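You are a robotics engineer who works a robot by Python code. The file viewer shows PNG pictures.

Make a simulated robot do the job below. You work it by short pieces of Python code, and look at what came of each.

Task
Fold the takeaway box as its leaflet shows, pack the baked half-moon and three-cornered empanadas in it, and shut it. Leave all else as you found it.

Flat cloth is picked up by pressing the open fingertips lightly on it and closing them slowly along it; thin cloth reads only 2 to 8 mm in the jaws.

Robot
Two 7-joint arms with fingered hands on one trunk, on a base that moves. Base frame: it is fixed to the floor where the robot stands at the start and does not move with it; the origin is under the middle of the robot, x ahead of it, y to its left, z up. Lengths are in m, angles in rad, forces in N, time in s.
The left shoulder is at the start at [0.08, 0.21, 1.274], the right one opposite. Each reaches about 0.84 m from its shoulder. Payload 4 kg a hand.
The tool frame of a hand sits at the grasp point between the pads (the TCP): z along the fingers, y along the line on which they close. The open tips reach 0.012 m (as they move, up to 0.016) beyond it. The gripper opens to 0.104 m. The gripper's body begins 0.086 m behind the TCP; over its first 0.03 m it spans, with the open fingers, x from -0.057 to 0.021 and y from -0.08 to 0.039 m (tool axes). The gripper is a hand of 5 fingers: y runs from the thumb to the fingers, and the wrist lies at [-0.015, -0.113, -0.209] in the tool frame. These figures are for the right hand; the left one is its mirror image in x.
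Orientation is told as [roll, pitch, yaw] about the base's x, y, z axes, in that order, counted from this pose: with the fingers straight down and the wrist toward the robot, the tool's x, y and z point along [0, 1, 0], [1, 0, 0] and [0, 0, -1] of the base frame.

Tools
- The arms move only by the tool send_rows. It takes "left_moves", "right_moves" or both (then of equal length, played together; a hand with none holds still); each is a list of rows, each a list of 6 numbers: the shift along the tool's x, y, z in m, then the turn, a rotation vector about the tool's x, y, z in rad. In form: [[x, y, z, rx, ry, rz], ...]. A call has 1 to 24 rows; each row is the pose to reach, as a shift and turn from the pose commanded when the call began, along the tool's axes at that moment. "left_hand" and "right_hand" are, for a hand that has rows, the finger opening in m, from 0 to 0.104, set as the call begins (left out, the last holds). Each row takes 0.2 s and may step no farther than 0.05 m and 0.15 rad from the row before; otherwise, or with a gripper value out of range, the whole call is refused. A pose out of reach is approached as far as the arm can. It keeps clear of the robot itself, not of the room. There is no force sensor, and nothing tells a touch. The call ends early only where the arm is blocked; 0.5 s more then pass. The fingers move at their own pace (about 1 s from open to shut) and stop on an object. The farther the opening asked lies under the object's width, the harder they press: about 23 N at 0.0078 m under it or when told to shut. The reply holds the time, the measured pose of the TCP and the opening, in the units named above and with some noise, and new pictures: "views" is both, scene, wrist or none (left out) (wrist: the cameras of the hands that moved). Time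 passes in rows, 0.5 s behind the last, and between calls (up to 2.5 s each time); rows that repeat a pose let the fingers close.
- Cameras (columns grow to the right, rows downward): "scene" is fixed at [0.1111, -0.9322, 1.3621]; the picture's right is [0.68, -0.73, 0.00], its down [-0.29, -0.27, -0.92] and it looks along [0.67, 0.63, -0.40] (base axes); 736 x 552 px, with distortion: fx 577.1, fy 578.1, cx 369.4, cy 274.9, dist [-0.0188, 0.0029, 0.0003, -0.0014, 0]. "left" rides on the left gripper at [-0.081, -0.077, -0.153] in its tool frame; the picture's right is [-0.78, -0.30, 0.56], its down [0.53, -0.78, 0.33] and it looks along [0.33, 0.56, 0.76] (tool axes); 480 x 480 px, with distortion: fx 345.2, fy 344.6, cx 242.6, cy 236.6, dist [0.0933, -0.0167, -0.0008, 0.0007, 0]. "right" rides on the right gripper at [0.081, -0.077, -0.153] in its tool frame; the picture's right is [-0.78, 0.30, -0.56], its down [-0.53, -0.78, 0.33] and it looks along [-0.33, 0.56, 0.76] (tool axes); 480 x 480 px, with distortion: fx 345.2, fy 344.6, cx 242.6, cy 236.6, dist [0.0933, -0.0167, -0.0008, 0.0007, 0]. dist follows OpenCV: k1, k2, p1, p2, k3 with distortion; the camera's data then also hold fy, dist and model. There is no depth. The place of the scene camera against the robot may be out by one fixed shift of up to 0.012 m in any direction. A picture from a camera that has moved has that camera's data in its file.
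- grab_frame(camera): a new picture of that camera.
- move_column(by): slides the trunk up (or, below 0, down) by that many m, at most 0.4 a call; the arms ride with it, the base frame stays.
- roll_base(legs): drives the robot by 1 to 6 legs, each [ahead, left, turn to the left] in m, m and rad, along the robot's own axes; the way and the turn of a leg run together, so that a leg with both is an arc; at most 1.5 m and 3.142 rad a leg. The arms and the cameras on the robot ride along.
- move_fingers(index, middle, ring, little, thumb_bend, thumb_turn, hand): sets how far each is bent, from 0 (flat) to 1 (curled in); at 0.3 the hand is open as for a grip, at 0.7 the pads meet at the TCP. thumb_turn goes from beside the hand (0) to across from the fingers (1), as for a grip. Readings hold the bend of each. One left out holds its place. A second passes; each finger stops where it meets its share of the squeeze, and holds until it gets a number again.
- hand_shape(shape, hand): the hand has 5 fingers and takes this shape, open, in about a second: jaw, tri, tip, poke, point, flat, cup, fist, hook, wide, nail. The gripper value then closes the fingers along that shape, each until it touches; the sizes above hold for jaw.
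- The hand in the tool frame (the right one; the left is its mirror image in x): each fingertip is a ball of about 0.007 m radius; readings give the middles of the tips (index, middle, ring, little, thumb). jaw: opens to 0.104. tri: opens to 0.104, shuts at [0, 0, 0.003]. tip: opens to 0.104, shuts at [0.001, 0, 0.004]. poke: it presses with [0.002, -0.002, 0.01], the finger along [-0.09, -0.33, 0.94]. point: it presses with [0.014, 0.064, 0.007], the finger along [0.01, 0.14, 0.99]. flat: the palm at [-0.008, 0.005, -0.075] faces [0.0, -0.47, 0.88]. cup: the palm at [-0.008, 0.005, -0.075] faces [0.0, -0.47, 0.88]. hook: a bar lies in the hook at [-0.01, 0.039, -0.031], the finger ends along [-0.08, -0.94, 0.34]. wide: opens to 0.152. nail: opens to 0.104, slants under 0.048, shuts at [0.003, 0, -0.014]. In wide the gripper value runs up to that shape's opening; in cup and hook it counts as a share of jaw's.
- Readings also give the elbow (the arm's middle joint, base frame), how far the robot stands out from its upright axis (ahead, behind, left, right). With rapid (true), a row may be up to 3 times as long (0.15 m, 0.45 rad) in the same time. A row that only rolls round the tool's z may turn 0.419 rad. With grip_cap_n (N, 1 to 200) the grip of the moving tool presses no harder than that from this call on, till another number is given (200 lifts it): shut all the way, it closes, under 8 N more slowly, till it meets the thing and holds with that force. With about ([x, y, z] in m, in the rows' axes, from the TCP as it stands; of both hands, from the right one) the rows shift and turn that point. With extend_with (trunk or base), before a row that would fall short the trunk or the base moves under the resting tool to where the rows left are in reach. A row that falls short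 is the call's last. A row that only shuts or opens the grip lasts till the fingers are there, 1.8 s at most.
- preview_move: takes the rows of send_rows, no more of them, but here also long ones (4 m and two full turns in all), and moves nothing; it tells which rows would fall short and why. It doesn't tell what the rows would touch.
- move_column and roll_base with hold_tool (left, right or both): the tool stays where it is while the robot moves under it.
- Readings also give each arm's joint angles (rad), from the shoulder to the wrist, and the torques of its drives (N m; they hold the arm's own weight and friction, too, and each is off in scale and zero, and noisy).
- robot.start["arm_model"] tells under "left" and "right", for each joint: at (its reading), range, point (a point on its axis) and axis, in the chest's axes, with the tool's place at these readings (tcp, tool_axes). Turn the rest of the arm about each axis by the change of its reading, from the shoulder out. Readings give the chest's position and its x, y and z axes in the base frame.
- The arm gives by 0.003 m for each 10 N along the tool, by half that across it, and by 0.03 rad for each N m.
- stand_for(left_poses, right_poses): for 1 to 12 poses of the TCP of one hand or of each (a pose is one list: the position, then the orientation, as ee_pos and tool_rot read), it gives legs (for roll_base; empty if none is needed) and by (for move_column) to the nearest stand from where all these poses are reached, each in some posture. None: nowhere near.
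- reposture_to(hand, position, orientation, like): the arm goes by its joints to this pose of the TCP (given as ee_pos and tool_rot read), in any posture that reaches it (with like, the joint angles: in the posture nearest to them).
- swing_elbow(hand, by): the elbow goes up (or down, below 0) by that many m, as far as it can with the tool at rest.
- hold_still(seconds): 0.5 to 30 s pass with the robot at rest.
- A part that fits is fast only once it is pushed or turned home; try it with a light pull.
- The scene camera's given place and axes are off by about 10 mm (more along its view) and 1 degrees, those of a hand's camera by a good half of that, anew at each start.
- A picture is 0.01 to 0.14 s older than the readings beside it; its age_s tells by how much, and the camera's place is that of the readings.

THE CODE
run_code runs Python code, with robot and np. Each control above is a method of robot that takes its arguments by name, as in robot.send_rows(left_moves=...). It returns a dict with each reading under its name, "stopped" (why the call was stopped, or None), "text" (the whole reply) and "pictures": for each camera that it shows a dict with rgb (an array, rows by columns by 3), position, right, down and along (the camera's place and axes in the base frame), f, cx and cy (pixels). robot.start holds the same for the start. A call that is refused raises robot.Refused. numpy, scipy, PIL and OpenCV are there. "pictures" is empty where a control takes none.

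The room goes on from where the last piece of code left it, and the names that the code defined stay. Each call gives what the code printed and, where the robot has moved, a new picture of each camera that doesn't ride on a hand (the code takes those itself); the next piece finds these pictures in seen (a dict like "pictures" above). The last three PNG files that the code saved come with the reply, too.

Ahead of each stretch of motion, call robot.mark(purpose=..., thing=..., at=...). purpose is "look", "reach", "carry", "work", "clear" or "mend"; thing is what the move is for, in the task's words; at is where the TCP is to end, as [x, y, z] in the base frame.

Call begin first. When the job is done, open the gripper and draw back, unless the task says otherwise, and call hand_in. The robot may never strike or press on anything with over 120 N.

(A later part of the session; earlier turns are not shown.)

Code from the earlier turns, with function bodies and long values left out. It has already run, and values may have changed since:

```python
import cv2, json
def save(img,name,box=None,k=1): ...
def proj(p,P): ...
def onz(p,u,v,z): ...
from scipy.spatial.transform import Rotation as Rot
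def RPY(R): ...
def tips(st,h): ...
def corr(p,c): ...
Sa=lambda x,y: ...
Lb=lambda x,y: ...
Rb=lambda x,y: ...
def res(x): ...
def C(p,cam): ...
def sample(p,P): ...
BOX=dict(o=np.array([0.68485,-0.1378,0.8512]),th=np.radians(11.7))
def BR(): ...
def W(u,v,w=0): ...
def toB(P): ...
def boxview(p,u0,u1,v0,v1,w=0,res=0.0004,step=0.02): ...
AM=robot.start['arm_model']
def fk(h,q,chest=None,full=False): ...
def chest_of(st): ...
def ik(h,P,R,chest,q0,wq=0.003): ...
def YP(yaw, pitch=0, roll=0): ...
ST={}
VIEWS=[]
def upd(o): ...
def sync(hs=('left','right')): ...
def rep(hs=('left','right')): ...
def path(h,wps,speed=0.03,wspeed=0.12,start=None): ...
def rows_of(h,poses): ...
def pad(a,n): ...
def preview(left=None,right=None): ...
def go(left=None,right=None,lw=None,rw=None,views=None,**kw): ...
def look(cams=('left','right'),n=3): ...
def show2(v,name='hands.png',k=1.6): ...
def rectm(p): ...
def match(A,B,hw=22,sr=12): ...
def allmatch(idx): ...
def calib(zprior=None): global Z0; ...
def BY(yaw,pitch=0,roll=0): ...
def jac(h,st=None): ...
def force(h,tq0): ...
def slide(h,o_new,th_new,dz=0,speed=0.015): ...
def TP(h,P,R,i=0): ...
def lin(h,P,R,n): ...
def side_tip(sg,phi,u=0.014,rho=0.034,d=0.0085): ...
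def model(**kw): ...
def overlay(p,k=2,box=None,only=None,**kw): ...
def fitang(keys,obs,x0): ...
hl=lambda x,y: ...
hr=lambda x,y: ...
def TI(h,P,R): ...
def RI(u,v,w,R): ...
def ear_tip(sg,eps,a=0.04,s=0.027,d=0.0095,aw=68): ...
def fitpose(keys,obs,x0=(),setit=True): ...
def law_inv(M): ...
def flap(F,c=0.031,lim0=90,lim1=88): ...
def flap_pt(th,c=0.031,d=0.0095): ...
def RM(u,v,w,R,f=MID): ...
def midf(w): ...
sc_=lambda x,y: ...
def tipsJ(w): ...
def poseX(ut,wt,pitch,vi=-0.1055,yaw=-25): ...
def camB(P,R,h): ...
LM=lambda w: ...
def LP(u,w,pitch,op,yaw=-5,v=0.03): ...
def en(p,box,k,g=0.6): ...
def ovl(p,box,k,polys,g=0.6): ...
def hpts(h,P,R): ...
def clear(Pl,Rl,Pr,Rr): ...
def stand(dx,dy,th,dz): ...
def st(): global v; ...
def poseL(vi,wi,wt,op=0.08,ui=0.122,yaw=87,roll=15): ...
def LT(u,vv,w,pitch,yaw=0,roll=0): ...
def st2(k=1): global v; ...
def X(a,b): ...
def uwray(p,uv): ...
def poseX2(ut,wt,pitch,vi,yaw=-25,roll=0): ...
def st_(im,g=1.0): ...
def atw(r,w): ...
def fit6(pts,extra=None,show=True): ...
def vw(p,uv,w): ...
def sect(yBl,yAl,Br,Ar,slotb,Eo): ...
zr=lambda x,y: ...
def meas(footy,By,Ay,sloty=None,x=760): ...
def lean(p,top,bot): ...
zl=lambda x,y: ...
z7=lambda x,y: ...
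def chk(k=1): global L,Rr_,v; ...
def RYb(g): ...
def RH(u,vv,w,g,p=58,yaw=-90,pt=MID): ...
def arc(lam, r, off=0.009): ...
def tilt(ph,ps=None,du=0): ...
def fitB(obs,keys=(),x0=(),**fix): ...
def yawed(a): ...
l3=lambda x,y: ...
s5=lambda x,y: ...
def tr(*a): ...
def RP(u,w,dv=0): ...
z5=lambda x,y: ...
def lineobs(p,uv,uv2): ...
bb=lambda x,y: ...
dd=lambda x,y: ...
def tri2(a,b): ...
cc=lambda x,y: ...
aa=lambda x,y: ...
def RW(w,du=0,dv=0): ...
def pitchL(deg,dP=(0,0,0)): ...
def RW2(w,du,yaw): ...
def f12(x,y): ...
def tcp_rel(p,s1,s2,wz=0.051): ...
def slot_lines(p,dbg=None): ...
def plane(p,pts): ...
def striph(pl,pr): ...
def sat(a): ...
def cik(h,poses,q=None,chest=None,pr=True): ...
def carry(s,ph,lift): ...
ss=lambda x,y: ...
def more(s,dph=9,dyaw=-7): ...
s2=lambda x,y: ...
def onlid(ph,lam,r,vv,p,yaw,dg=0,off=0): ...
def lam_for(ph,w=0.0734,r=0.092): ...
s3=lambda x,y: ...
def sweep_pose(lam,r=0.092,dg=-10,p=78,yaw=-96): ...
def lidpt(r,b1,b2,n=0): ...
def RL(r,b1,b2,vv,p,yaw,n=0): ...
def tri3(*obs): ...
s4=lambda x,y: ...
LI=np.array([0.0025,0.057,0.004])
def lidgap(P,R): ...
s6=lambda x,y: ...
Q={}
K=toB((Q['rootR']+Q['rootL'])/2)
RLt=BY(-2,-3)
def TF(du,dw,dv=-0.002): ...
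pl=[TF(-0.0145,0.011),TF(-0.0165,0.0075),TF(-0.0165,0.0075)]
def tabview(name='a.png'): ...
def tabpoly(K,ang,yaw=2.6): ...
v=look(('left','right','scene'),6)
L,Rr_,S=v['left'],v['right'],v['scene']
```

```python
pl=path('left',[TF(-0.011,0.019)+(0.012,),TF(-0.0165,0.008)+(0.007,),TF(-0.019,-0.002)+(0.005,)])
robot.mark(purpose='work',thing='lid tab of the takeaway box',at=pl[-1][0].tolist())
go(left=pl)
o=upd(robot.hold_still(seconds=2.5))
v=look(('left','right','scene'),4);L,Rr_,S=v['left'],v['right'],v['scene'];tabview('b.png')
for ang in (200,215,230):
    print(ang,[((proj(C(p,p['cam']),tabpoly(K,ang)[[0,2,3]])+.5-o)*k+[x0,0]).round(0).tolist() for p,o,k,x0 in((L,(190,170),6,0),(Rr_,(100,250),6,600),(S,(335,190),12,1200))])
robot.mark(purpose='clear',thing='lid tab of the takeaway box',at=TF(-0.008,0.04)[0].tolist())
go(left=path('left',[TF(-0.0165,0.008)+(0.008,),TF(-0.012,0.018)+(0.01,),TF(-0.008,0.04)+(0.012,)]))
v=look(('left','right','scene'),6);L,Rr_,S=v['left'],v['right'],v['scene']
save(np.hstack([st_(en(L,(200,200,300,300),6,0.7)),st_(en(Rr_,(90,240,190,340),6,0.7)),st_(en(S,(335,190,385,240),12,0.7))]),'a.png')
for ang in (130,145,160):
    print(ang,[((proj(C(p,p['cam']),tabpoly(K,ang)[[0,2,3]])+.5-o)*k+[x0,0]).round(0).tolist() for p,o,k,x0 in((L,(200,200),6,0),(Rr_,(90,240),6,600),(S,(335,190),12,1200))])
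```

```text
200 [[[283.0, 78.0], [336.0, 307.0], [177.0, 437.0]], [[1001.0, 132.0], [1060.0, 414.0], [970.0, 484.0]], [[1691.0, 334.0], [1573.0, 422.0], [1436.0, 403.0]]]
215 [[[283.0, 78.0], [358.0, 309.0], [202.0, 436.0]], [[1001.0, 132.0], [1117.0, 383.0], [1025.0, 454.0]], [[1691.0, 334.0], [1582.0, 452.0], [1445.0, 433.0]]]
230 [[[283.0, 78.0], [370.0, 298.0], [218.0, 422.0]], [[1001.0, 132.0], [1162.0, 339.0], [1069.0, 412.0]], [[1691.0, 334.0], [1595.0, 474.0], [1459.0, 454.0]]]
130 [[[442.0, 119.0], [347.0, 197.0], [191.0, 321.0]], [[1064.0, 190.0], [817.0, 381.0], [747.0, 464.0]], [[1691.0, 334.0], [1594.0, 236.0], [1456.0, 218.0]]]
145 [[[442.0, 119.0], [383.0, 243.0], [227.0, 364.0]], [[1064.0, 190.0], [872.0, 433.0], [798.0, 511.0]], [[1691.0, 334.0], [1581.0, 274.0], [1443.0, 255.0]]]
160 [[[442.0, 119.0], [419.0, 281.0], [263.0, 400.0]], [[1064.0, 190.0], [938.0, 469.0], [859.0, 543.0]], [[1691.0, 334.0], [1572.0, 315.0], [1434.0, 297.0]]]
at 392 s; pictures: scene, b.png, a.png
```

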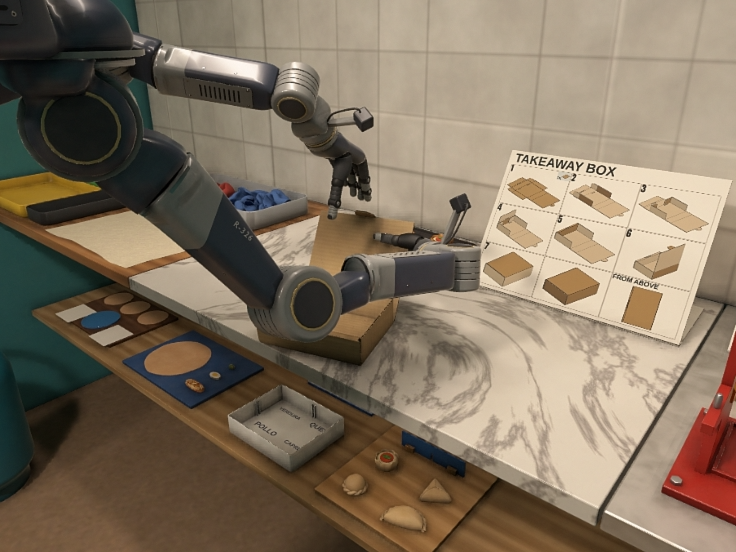

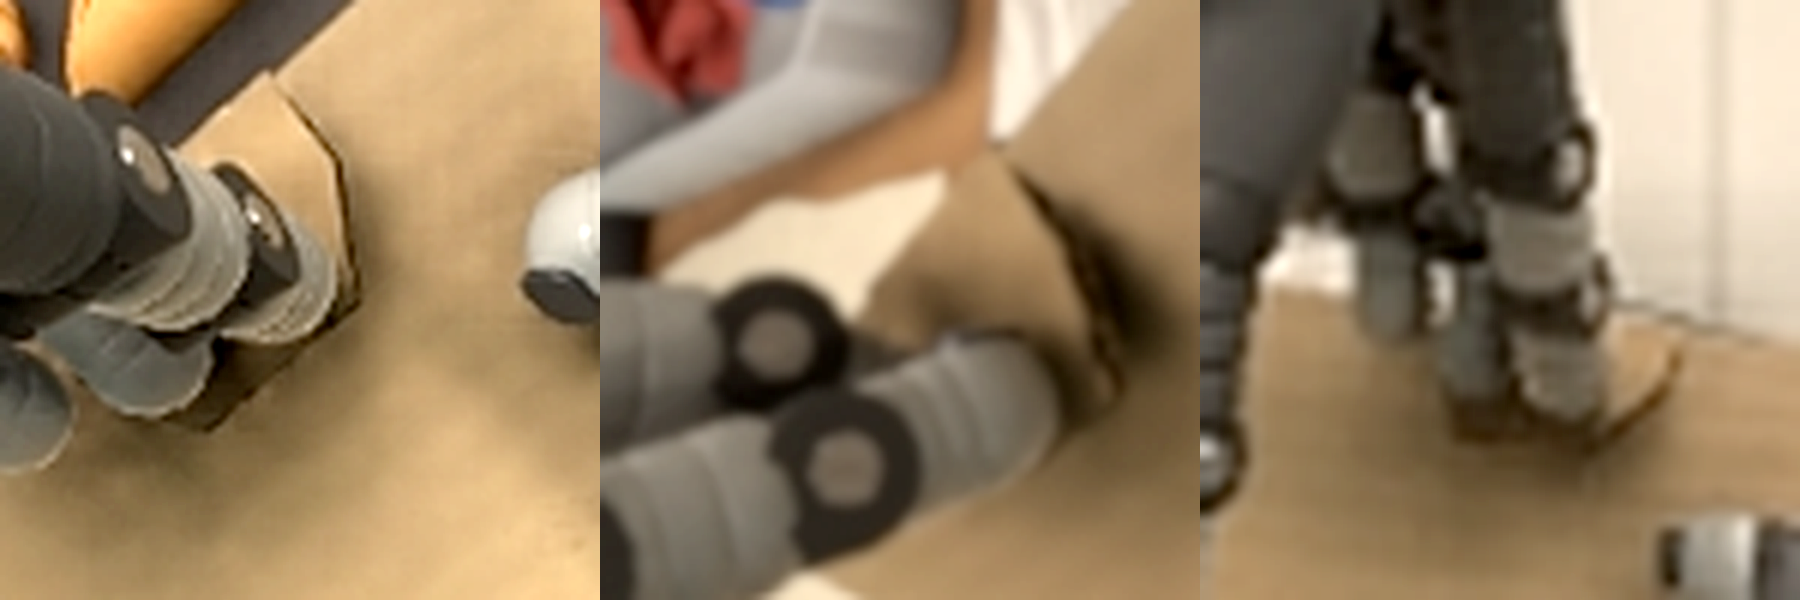

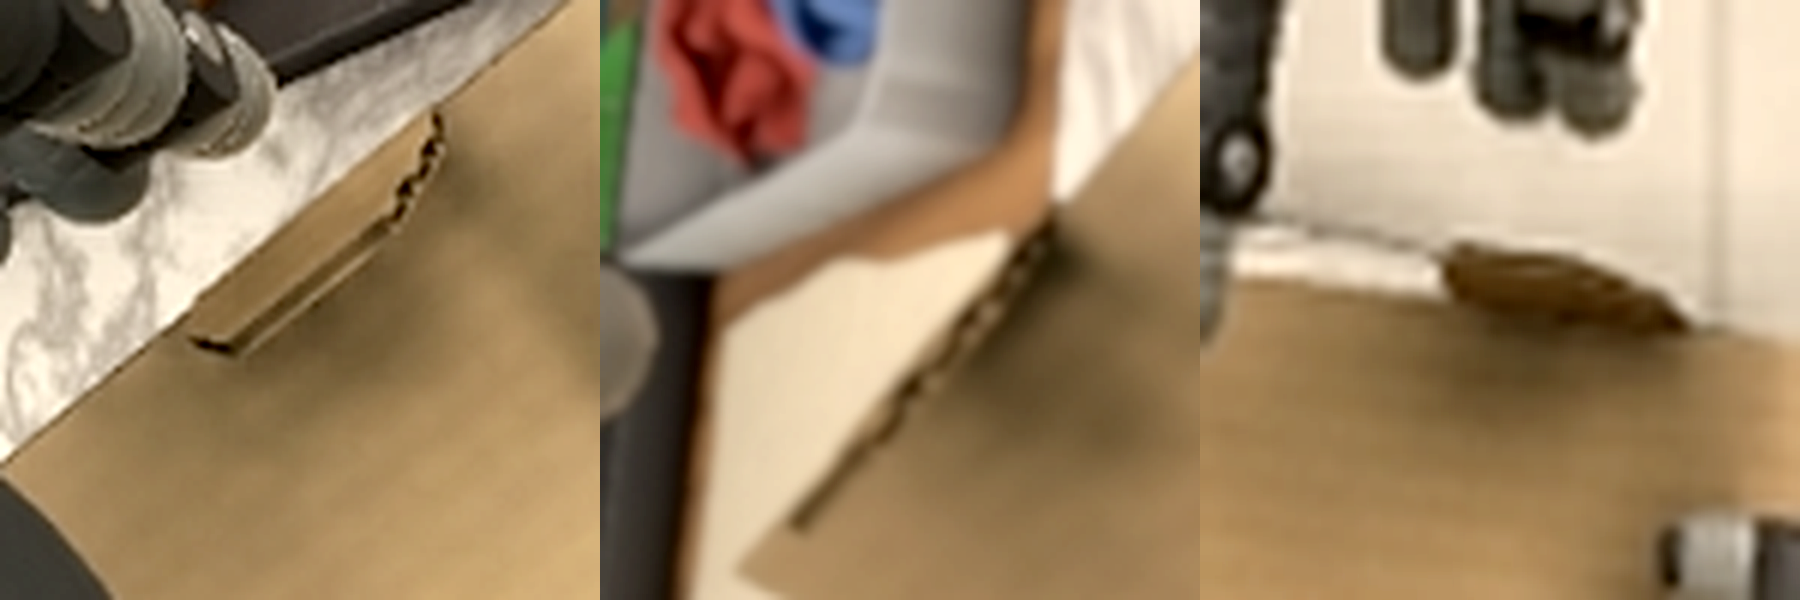

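```python
def ortho(p,z,x0=1.02,x1=1.32,y0=-0.22,y1=0.12,ppm=2600):
    xs=np.arange(x1,x0,-1/ppm);ys=np.arange(y1,y0,-1/ppm);X_,Y_=np.meshgrid(xs,ys,indexing='ij')
    uv=proj(C(p,p['cam']),np.c_[X_.ravel(),Y_.ravel(),np.full(X_.size,z)]).reshape(*X_.shape,2).astype(np.float32)
    im=cv2.remap(p['rgb'],uv[...,0],uv[...,1],cv2.INTER_CUBIC)
    for x in np.arange(np.ceil(x0*50)/50,x1,0.02):
        r=int((x1-x)*ppm);cv2.line(im,(0,r),(12,r),(0,255,255),1);cv2.putText(im,'%.2f'%x,(14,r+4),0,0.4,(0,255,255),1)
        for y in np.arange(np.ceil(y0*50)/50,y1,0.02): cv2.circle(im,(int((y1-y)*ppm),r),1,(0,255,255),-1)
    for y in np.arange(np.ceil(y0*50)/50,y1,0.02):
        c=int((y1-y)*ppm);cv2.putText(im,'%.2f'%y,(c-16,12),0,0.38,(0,255,255),1)
    return im
LV=[p for p in VIEWS if p['cam']=='left'];RV=[p for p in VIEWS if p['cam']=='right']
print([np.round(p['position'],3).tolist() for p in LV[-6:]],[np.round(p['position'],3).tolist() for p in RV[-9:]])
save(np.hstack([ortho(LV[-2],0.872),ortho(RV[-8],0.872)]),'a.png')
save(np.hstack([st_(en(LV[-2],(140,60,310,230),5,0.7)),st_(en(RV[-8],(30,0,200,190),4.474,0.7))[:850]]),'b.png') if False else save(en(LV[-2],(140,60,310,230),5,0.7),'b.png')
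```

```text
[[0.768, -0.274, 1.221], [0.764, -0.298, 1.187], [0.759, -0.3, 1.18], [0.766, -0.297, 1.214], [0.758, -0.299, 1.171], [0.769, -0.296, 1.214]] [[0.904, -0.373, 1.046], [0.782, -0.416, 1.025], [0.86, -0.387, 1.089], [0.882, -0.382, 1.087], [0.882, -0.382, 1.087], [0.882, -0.382, 1.086], [0.883, -0.382, 1.087], [0.883, -0.381, 1.087], [0.883, -0.382, 1.087]]
at 392 s; pictures: a.png, b.png
```

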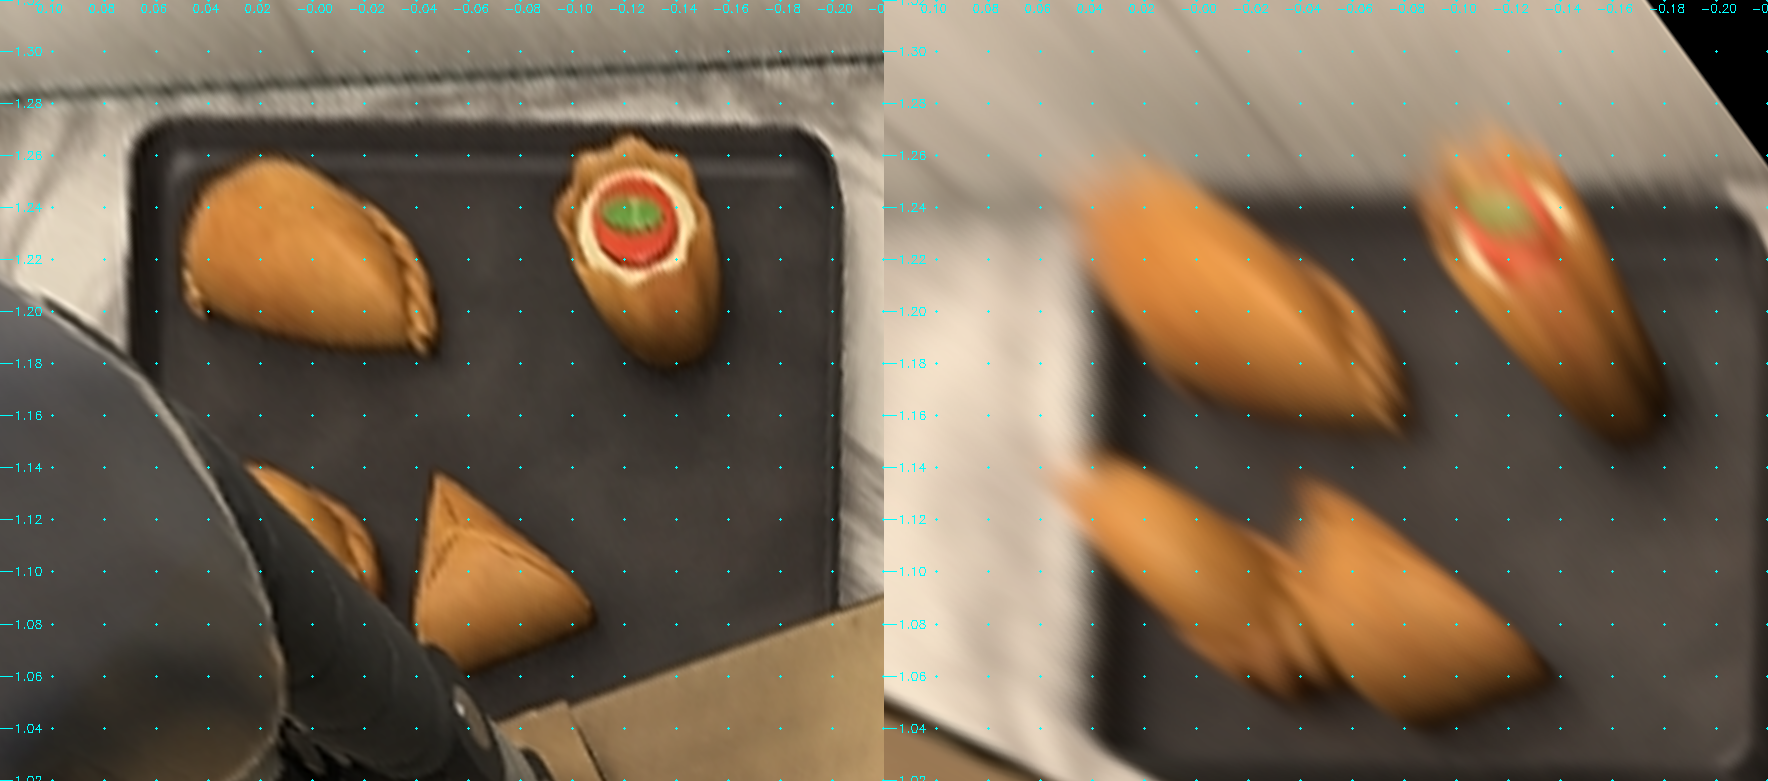

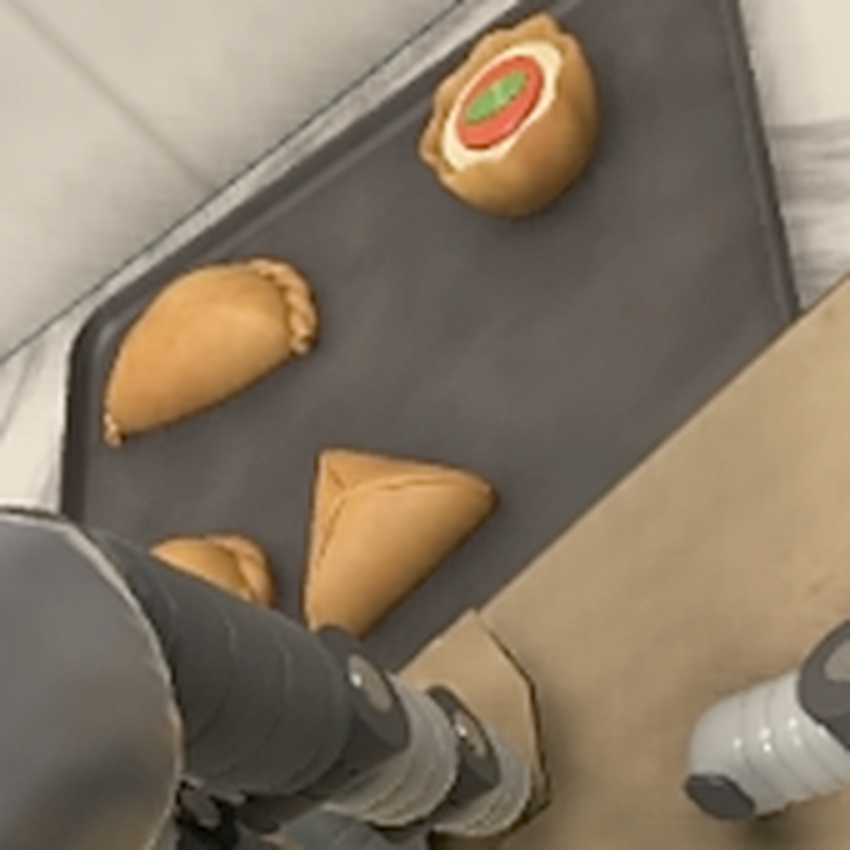

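```python
v=look(('left','right','scene'),8);L,Rr_,S=v['left'],v['right'],v['scene']
show2(v); save(S['rgb'],'scene.png',k=1.6)
rep(); print(ST['robot x, y, heading'],ST['stands out'],ST['trunk travel left (down, up)'],ST['chest position'])
```

```text
left pos [ 0.8334 -0.1986  1.064 ] box [ 0.1585 -0.0044  0.2121] err mm [-0.5 -0.4  0.6] rot err [-0.002  0.002 -0.007] w 0.1012 
   bend [0.32, 0.31, 0.31, 0.31, 0.31, 0.97] q [-0.578, 1.717, -2.1, 0.611, 1.421, -1.112, 1.272] tq [-0.8, 17.34, 2.63, -3.49, -0.74, 0.24, -0.02]
right pos [ 0.8908 -0.2211  0.9903] box [ 0.2078 -0.0414  0.1384] err mm [-1.4  2.3  1. ] rot err [ 0.002 -0.004  0.002] w 0.0002 
   bend [0.69, 0.71, 0.71, 0.54, 0.69, 1.0] q [0.705, 0.771, -0.431, 0.674, 1.695, -1.283, 0.269] tq [-0.28, 13.96, 2.55, 6.32, 1.44, -0.16, -0.12]
[0.2076, -0.1343, 0.28] [0.667, 0.27, 0.297, 0.519] [-0.65, 0.19] [0.2137, -0.1372, 1.2744]
at 392 s; pictures: hands.png, scene.png
```

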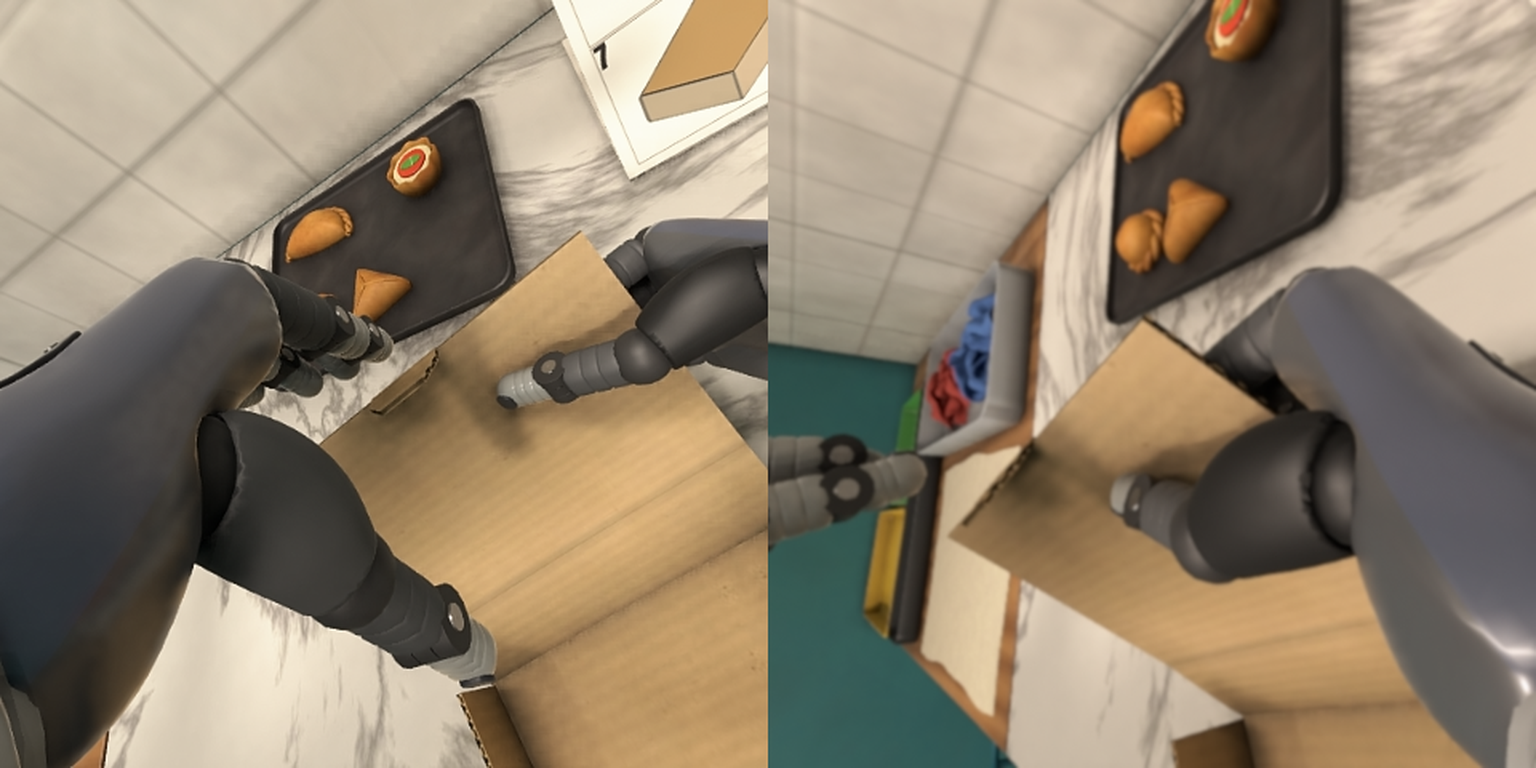

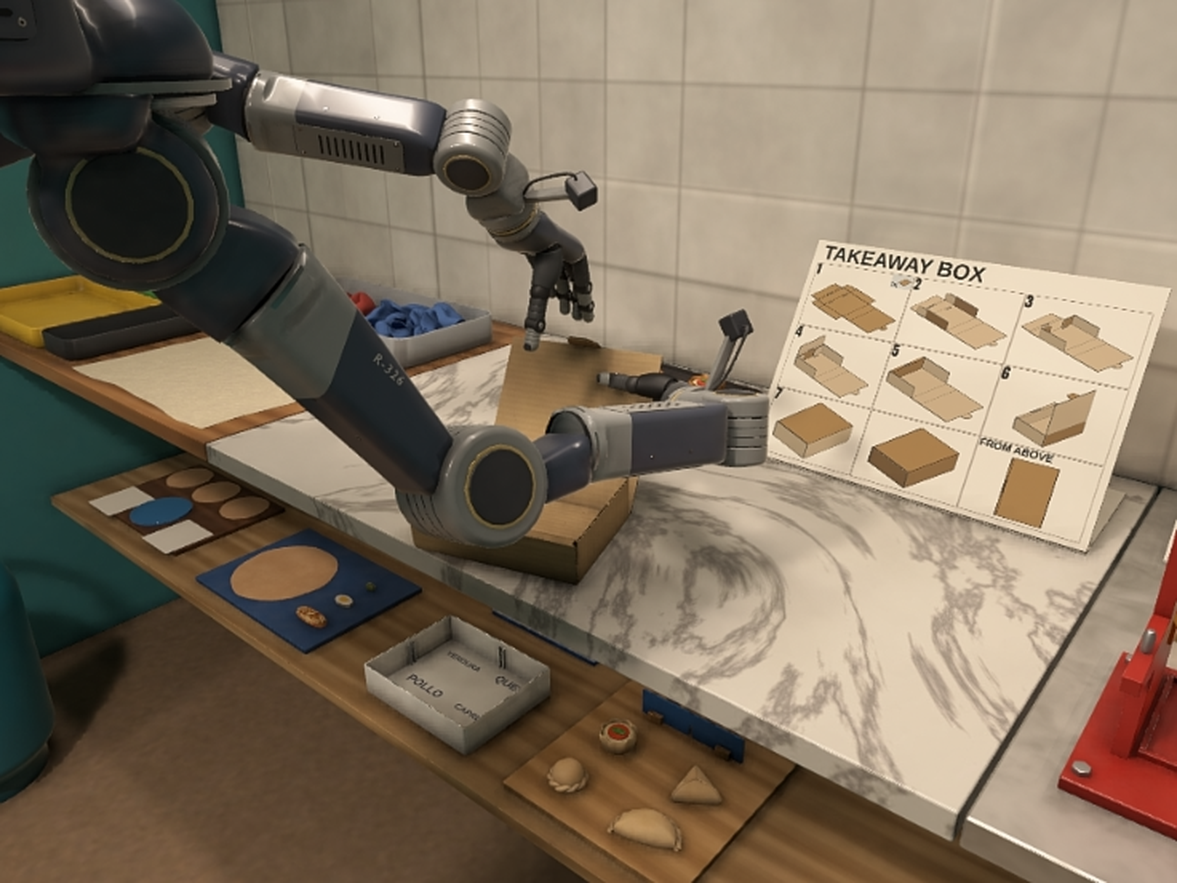

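```python
v=look(('left','right'),16);L,Rr_=v['left'],v['right']
def grid(p,box,k,g=0.8,step=10):
    im=en(p,box,k,g).copy()
    for x in range((box[0]//step+1)*step,box[2],step):
        c=int((x+.5-box[0])*k);cv2.line(im,(c,0),(c,8),(0,255,255),1);cv2.putText(im,str(x),(c-13,20),0,0.4,(0,255,255),1)
    for y in range((box[1]//step+1)*step,box[3],step):
        r=int((y+.5-box[1])*k);cv2.line(im,(0,r),(8,r),(0,255,255),1);cv2.putText(im,str(y),(10,r+4),0,0.4,(0,255,255),1)
    return im
save(grid(L,(165,80,295,215),8),'a.png');save(grid(Rr_,(205,40,305,180),8),'b.png')
print(ST['right_elbow'],ST['left_elbow'])
```

```text
[0.5183, -0.405, 1.0525] [0.5148, 0.0179, 1.3307]
at 392 s; pictures: a.png, b.png
```

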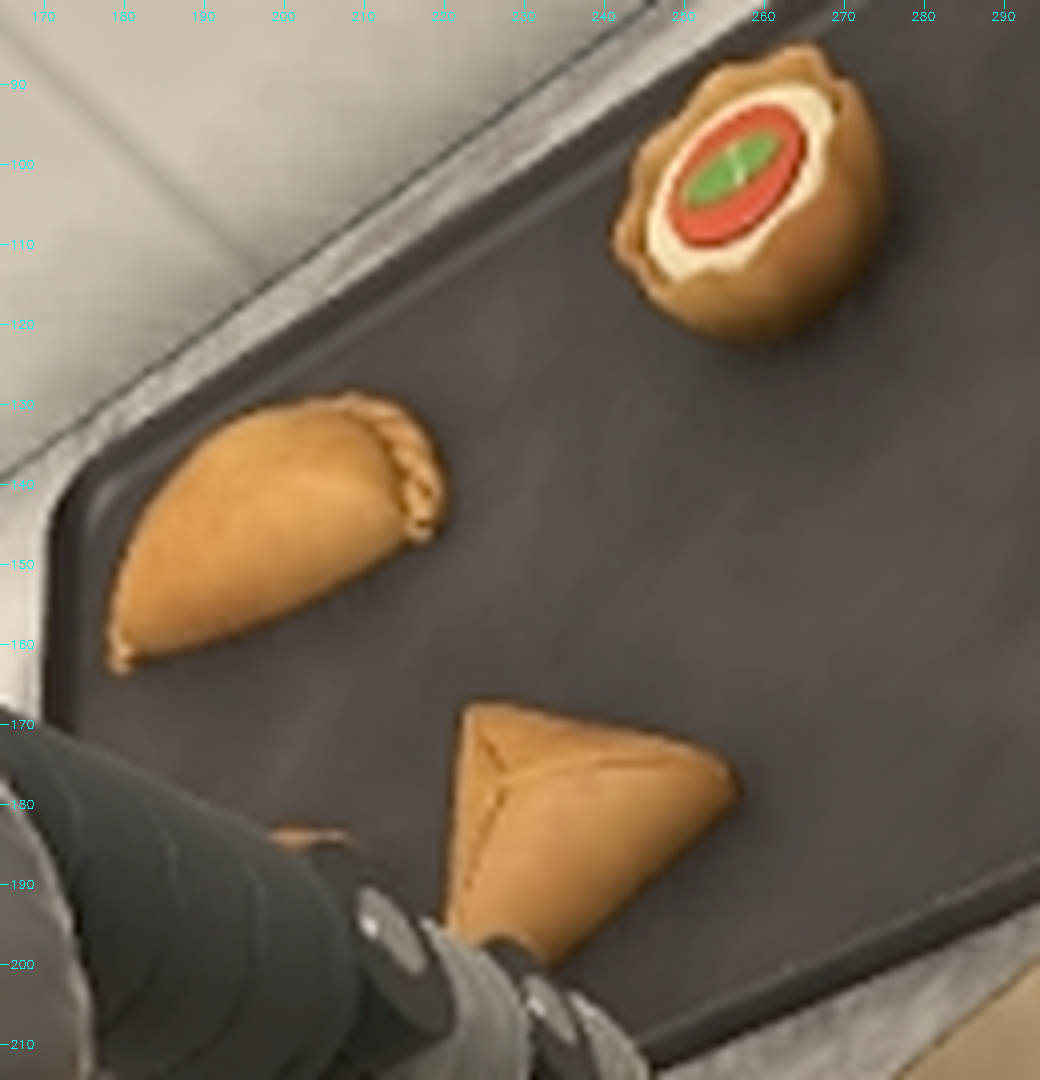

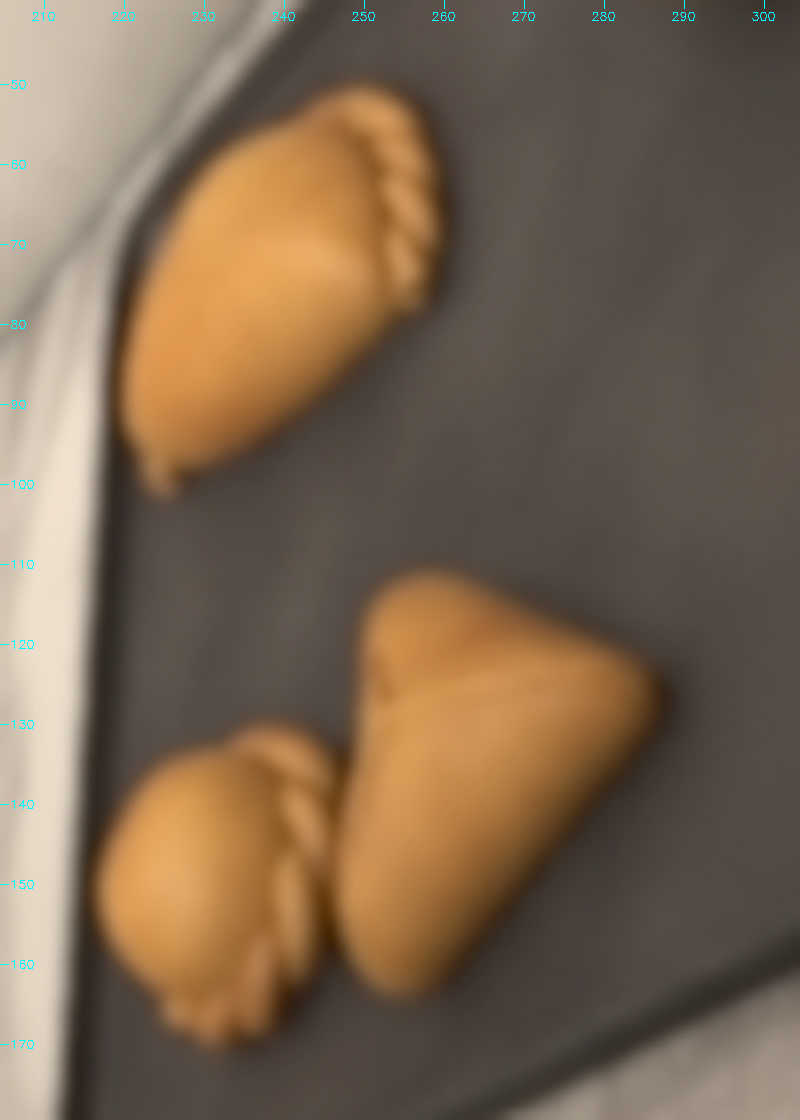

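```python
np.set_printoptions(precision=4,suppress=True)
for n,a,b in [('hm left end',(179.3,162),(224.3,99.5)),('hm right end',(216.8,145.7),(255.5,77)),('tri apex',(227.3,177),(251.5,127.5)),('tri right',(256,177.5),(286.5,127)),('tri far',(224,169),(256,113))]:
    print(n,*tri3((L,a),(Rr_,b)))
for z in (0.858,0.865):
  print(z,[onz(C(Rr_,'right'),*uv,z)[:2] for uv in [(255,163),(286.5,128),(257,112),(231,169),(245,148)]])
im=np.hstack([ortho(L,0.862,ppm=2000),ortho(Rr_,0.862,ppm=2000)]);save(im,'a.png')
print(L['position'],Rr_['position'])
```

```text
hm left end [1.2182 0.0553 0.8606] [[0.3, 0.8], [-0.5, -0.9]]
hm right end [ 1.203  -0.0334  0.86  ] [[0.4, 1.0], [-0.7, -1.2]]
tri apex [ 1.1032 -0.0653  0.8832] [[0.1, 0.2], [-0.2, -0.3]]
tri right [ 1.0962 -0.1011  0.859 ] [[0.5, 1.1], [-0.8, -1.4]]
tri far [ 1.1369 -0.05    0.8678] [[0.3, 0.7], [-0.5, -0.8]]
0.858 [array([ 1.0742, -0.0374]), array([ 1.0934, -0.1014]), array([ 1.1467, -0.0385]), array([1.0886, 0.0262]), array([ 1.1064, -0.011 ])]
0.865 [array([ 1.0683, -0.0481]), array([ 1.0869, -0.1101]), array([ 1.1386, -0.0491]), array([1.0823, 0.0136]), array([ 1.0995, -0.0225])]
[ 0.7688 -0.2957  1.2137] [ 0.8829 -0.3815  1.0873]
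at 392 s; pictures: a.png
```

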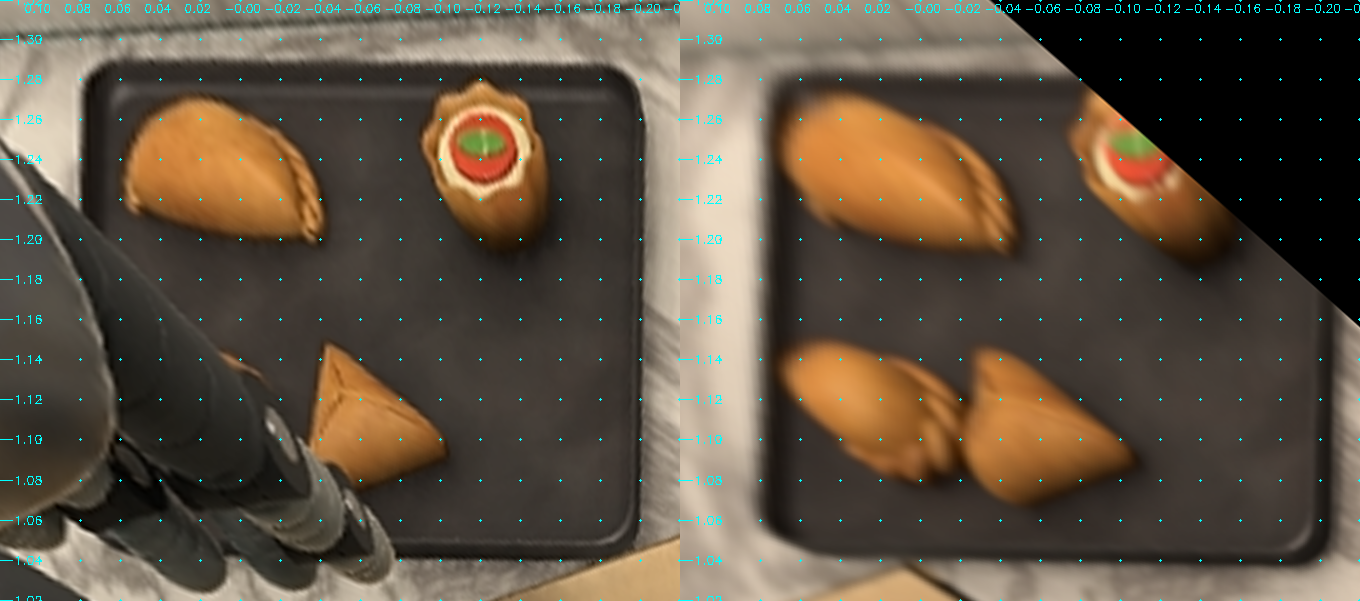

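```python
print(robot.start['text'][:3000])
print(len(VIEWS),[ (i,p['cam']) for i,p in enumerate(VIEWS[:14])])
S=look(('scene',),8)['scene']
cs=C(S,'scene')
for z in (0.45,0.5,0.55,0.6,0.65,0.7):
    print(z,[onz(cs,*(np.array(uv)/1.6),z)[:2] for uv in [(50,497),(300,690),(555,880)]])
save(robot.start['pictures']['scene']['rgb'],'a.png',k=1.6)
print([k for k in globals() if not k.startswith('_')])
```

```text
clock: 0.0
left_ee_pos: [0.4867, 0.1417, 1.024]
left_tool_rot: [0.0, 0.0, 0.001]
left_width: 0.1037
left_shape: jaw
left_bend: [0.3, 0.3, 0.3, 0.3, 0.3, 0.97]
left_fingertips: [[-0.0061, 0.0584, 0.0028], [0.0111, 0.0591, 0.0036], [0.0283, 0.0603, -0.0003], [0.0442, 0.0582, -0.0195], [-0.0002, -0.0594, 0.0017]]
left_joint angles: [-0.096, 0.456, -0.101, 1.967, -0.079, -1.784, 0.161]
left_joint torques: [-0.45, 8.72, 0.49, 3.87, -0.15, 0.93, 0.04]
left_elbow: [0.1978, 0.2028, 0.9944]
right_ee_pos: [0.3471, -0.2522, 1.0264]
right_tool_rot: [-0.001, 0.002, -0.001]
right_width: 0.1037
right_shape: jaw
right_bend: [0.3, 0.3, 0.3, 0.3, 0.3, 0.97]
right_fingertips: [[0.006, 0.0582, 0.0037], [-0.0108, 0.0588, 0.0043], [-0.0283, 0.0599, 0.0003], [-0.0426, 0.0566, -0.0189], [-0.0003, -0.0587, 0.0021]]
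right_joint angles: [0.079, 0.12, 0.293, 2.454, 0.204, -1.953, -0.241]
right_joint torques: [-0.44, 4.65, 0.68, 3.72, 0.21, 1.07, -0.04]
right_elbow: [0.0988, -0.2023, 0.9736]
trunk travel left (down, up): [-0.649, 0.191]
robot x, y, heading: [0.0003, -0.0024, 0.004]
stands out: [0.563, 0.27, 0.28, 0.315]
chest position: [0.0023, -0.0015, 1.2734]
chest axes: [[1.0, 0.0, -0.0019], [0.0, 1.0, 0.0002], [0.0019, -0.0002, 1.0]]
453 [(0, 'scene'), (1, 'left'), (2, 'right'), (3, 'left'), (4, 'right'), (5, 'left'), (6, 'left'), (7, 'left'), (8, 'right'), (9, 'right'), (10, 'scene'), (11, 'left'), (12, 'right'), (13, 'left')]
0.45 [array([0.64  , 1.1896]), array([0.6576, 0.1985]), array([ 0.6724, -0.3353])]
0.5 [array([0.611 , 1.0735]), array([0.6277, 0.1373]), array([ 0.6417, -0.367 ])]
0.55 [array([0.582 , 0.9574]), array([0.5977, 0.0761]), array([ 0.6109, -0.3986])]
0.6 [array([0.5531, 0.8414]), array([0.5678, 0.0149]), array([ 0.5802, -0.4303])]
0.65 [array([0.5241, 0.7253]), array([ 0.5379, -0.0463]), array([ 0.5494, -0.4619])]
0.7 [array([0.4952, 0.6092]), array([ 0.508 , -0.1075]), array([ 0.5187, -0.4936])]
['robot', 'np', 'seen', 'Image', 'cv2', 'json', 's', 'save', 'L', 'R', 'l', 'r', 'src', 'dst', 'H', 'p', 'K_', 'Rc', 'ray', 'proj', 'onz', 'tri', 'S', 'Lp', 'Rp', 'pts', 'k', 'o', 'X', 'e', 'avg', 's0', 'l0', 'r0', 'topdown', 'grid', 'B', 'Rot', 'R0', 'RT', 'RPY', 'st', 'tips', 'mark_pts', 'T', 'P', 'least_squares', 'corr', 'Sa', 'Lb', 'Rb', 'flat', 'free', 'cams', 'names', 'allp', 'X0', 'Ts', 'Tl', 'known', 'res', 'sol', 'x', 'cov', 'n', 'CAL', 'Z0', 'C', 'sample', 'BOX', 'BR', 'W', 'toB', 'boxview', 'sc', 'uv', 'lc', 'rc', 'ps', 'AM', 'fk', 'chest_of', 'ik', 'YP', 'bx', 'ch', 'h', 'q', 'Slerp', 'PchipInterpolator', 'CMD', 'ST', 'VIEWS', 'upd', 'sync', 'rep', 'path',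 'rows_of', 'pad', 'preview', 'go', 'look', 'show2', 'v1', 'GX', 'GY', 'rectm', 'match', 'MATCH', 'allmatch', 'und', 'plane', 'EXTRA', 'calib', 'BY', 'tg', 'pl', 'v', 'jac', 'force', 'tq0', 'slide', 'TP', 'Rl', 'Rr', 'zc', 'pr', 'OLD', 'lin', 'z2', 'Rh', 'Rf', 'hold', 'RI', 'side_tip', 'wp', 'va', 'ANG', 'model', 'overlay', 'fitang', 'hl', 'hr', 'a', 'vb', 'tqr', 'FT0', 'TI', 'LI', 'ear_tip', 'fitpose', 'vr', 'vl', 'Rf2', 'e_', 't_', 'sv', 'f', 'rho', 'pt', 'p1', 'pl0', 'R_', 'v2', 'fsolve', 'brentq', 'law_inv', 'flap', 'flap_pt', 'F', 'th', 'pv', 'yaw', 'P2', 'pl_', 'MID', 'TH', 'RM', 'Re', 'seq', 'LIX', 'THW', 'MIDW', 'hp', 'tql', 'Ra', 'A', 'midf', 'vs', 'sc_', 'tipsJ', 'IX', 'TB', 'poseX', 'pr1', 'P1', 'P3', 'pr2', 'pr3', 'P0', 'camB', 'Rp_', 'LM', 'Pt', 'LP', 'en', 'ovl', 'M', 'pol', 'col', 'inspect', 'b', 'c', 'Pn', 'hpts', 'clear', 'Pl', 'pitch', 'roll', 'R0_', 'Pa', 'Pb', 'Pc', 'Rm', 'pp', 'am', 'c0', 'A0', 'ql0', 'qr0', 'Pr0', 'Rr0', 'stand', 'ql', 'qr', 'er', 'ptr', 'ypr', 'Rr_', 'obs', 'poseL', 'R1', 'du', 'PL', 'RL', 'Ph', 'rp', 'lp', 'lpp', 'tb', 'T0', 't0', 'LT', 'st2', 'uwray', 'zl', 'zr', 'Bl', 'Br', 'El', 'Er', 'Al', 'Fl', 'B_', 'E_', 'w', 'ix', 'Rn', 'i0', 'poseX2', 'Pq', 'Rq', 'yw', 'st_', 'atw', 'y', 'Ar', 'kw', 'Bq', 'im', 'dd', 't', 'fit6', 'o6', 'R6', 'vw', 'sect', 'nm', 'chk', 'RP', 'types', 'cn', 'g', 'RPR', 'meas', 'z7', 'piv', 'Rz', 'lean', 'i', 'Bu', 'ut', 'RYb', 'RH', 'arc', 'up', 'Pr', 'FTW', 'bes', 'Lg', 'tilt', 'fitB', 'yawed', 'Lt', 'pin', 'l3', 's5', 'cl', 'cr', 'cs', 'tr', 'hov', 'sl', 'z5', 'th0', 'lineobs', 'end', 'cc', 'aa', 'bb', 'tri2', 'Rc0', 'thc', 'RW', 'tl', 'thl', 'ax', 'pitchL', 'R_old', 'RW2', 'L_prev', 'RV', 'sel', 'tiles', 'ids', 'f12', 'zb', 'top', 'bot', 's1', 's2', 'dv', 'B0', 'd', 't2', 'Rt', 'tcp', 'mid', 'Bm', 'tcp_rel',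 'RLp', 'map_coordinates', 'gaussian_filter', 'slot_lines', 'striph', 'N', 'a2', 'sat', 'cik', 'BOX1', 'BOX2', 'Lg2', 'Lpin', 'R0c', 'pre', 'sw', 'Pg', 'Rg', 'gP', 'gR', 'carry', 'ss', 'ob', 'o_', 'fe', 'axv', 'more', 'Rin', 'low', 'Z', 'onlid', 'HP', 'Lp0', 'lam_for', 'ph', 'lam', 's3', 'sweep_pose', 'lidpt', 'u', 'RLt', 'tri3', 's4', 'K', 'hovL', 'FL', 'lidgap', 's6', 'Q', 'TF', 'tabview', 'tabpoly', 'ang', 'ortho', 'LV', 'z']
at 392 s; pictures: a.png
```

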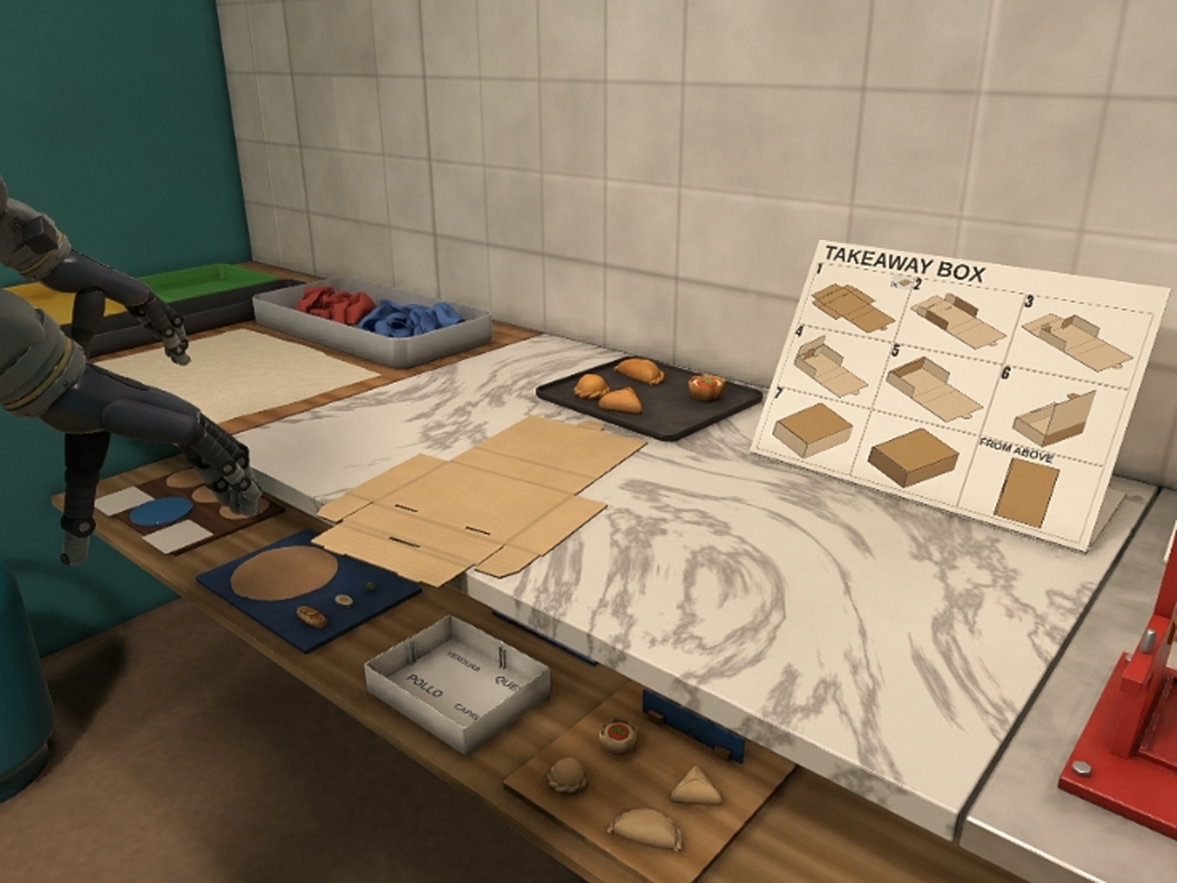

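```python
import inspect
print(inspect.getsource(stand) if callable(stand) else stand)
BOXs=dict(o=BOX['o'].copy(),th=BOX['th'])
Bn=dict(o=np.array([0.667,-0.256,0.8519]),th=np.radians(17.5))
def Wn(u,v_,w): return Bn['o']+Rot.from_euler('z',Bn['th']).as_matrix()@np.array([u,v_,w])
def chest_at(x,y,hd,z): return np.array([x+0.006*np.cos(hd),y+0.006*np.sin(hd),z]),Rot.from_euler('z',hd).as_matrix()
PS=[(np.array([1.232,0.006,0.872]),YP(-10,-6)),(Wn(.075,.04,.12),YP(17.5-90,-6)),(Wn(.075,.04,.02),YP(17.5-90,-6)),(np.array([1.112,-0.056,0.872]),YP(24,0)),(Wn(.083,-.045,.12),YP(10,0)),(Wn(.083,-.045,.02),YP(10,0))]
for x,y,hd,z in [(0.42,-0.12,-0.3,1.22),(0.44,-0.12,-0.3,1.22),(0.40,-0.10,-0.5,1.22),(0.46,-0.12,-0.1,1.20),(0.42,-0.10,-0.45,1.274)]:
    ch_=chest_at(x,y,hd,z);q=np.array(ST['left_joint angles']);print(x,y,hd,z)
    for P,R in PS:
        q,e=ik('left',P,R,ch_,q);pts=fk('left',q,ch_,True)[2];print('   %.4f'%e,q.round(2),'elbow',pts[3][0].round(2),'wrist',pts[5][0].round(2))
print(np.array(AM['left']['range']))
pts=fk('right',ST['right_joint angles'],chest_of(ST),True)[2];print([p[0].round(3) for p in pts])
```

```text
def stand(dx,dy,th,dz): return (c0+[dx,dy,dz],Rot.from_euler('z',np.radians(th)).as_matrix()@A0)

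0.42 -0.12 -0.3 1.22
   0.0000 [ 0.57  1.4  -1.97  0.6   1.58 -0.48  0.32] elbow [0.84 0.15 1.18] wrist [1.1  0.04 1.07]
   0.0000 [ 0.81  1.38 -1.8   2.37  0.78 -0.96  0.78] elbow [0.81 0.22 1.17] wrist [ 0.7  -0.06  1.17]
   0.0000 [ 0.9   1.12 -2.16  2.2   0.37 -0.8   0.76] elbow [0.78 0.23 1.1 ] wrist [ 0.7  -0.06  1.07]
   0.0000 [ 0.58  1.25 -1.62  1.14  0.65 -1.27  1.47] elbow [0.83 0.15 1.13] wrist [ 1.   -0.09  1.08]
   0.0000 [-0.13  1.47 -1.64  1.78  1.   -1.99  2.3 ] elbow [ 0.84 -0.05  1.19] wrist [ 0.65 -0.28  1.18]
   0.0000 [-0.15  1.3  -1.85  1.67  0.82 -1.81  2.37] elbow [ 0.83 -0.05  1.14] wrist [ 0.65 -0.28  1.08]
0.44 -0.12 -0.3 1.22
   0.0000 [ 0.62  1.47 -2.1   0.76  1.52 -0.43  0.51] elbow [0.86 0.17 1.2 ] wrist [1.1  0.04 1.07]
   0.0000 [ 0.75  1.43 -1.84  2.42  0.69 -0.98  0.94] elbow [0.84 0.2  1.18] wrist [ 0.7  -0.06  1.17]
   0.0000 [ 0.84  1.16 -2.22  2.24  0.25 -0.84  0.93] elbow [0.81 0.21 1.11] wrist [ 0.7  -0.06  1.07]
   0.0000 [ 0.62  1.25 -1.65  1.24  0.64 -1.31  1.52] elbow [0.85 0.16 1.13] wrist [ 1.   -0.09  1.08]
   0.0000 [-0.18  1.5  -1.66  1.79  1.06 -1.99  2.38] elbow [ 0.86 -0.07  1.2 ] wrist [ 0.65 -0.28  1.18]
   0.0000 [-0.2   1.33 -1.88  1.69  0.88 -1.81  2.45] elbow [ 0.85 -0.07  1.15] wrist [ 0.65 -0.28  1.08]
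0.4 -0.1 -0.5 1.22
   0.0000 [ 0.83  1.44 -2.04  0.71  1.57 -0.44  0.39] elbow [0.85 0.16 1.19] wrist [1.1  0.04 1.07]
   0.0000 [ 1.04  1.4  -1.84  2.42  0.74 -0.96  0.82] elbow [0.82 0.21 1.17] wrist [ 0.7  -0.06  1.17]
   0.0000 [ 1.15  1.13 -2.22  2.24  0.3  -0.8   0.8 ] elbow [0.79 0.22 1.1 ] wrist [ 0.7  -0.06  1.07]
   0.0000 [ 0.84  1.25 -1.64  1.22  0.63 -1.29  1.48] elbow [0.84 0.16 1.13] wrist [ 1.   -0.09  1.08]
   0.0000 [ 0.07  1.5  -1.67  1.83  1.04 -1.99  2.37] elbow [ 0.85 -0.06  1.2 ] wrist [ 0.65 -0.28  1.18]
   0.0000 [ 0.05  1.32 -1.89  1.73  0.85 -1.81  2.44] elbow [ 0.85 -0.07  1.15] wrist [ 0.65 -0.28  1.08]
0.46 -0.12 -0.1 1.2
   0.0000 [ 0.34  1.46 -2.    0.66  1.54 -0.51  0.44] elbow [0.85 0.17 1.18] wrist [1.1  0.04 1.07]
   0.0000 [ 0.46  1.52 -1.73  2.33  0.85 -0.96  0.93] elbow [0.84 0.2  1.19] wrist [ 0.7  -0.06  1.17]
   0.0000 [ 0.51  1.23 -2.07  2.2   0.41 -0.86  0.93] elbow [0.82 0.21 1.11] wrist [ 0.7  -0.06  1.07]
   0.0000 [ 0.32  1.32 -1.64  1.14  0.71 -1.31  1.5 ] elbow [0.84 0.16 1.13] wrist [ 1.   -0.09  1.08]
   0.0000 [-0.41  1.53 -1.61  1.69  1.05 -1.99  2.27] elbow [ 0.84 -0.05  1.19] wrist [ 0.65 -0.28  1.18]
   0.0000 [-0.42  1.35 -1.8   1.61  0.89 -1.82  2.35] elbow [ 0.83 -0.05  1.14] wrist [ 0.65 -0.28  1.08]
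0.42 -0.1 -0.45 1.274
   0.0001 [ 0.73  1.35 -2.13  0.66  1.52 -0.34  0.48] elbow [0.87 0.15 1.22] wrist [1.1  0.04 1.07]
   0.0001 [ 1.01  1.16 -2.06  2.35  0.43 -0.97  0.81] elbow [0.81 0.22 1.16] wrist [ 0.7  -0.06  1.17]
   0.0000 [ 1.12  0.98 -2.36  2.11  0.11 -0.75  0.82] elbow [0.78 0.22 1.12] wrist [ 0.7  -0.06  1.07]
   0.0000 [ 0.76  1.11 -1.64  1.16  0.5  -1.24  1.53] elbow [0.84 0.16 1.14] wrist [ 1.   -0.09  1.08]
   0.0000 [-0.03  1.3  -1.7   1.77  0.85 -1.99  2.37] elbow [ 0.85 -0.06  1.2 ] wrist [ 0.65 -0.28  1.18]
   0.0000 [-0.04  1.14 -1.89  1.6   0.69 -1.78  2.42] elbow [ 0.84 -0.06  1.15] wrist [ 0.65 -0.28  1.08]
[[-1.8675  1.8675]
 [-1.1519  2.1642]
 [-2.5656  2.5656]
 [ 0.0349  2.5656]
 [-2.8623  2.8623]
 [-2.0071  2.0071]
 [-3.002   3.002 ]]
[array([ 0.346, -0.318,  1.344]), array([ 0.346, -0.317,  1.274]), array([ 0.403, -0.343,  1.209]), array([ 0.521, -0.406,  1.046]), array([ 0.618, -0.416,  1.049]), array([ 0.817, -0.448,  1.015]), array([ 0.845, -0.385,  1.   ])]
at 392 s; pictures: none, as the robot has not moved
```

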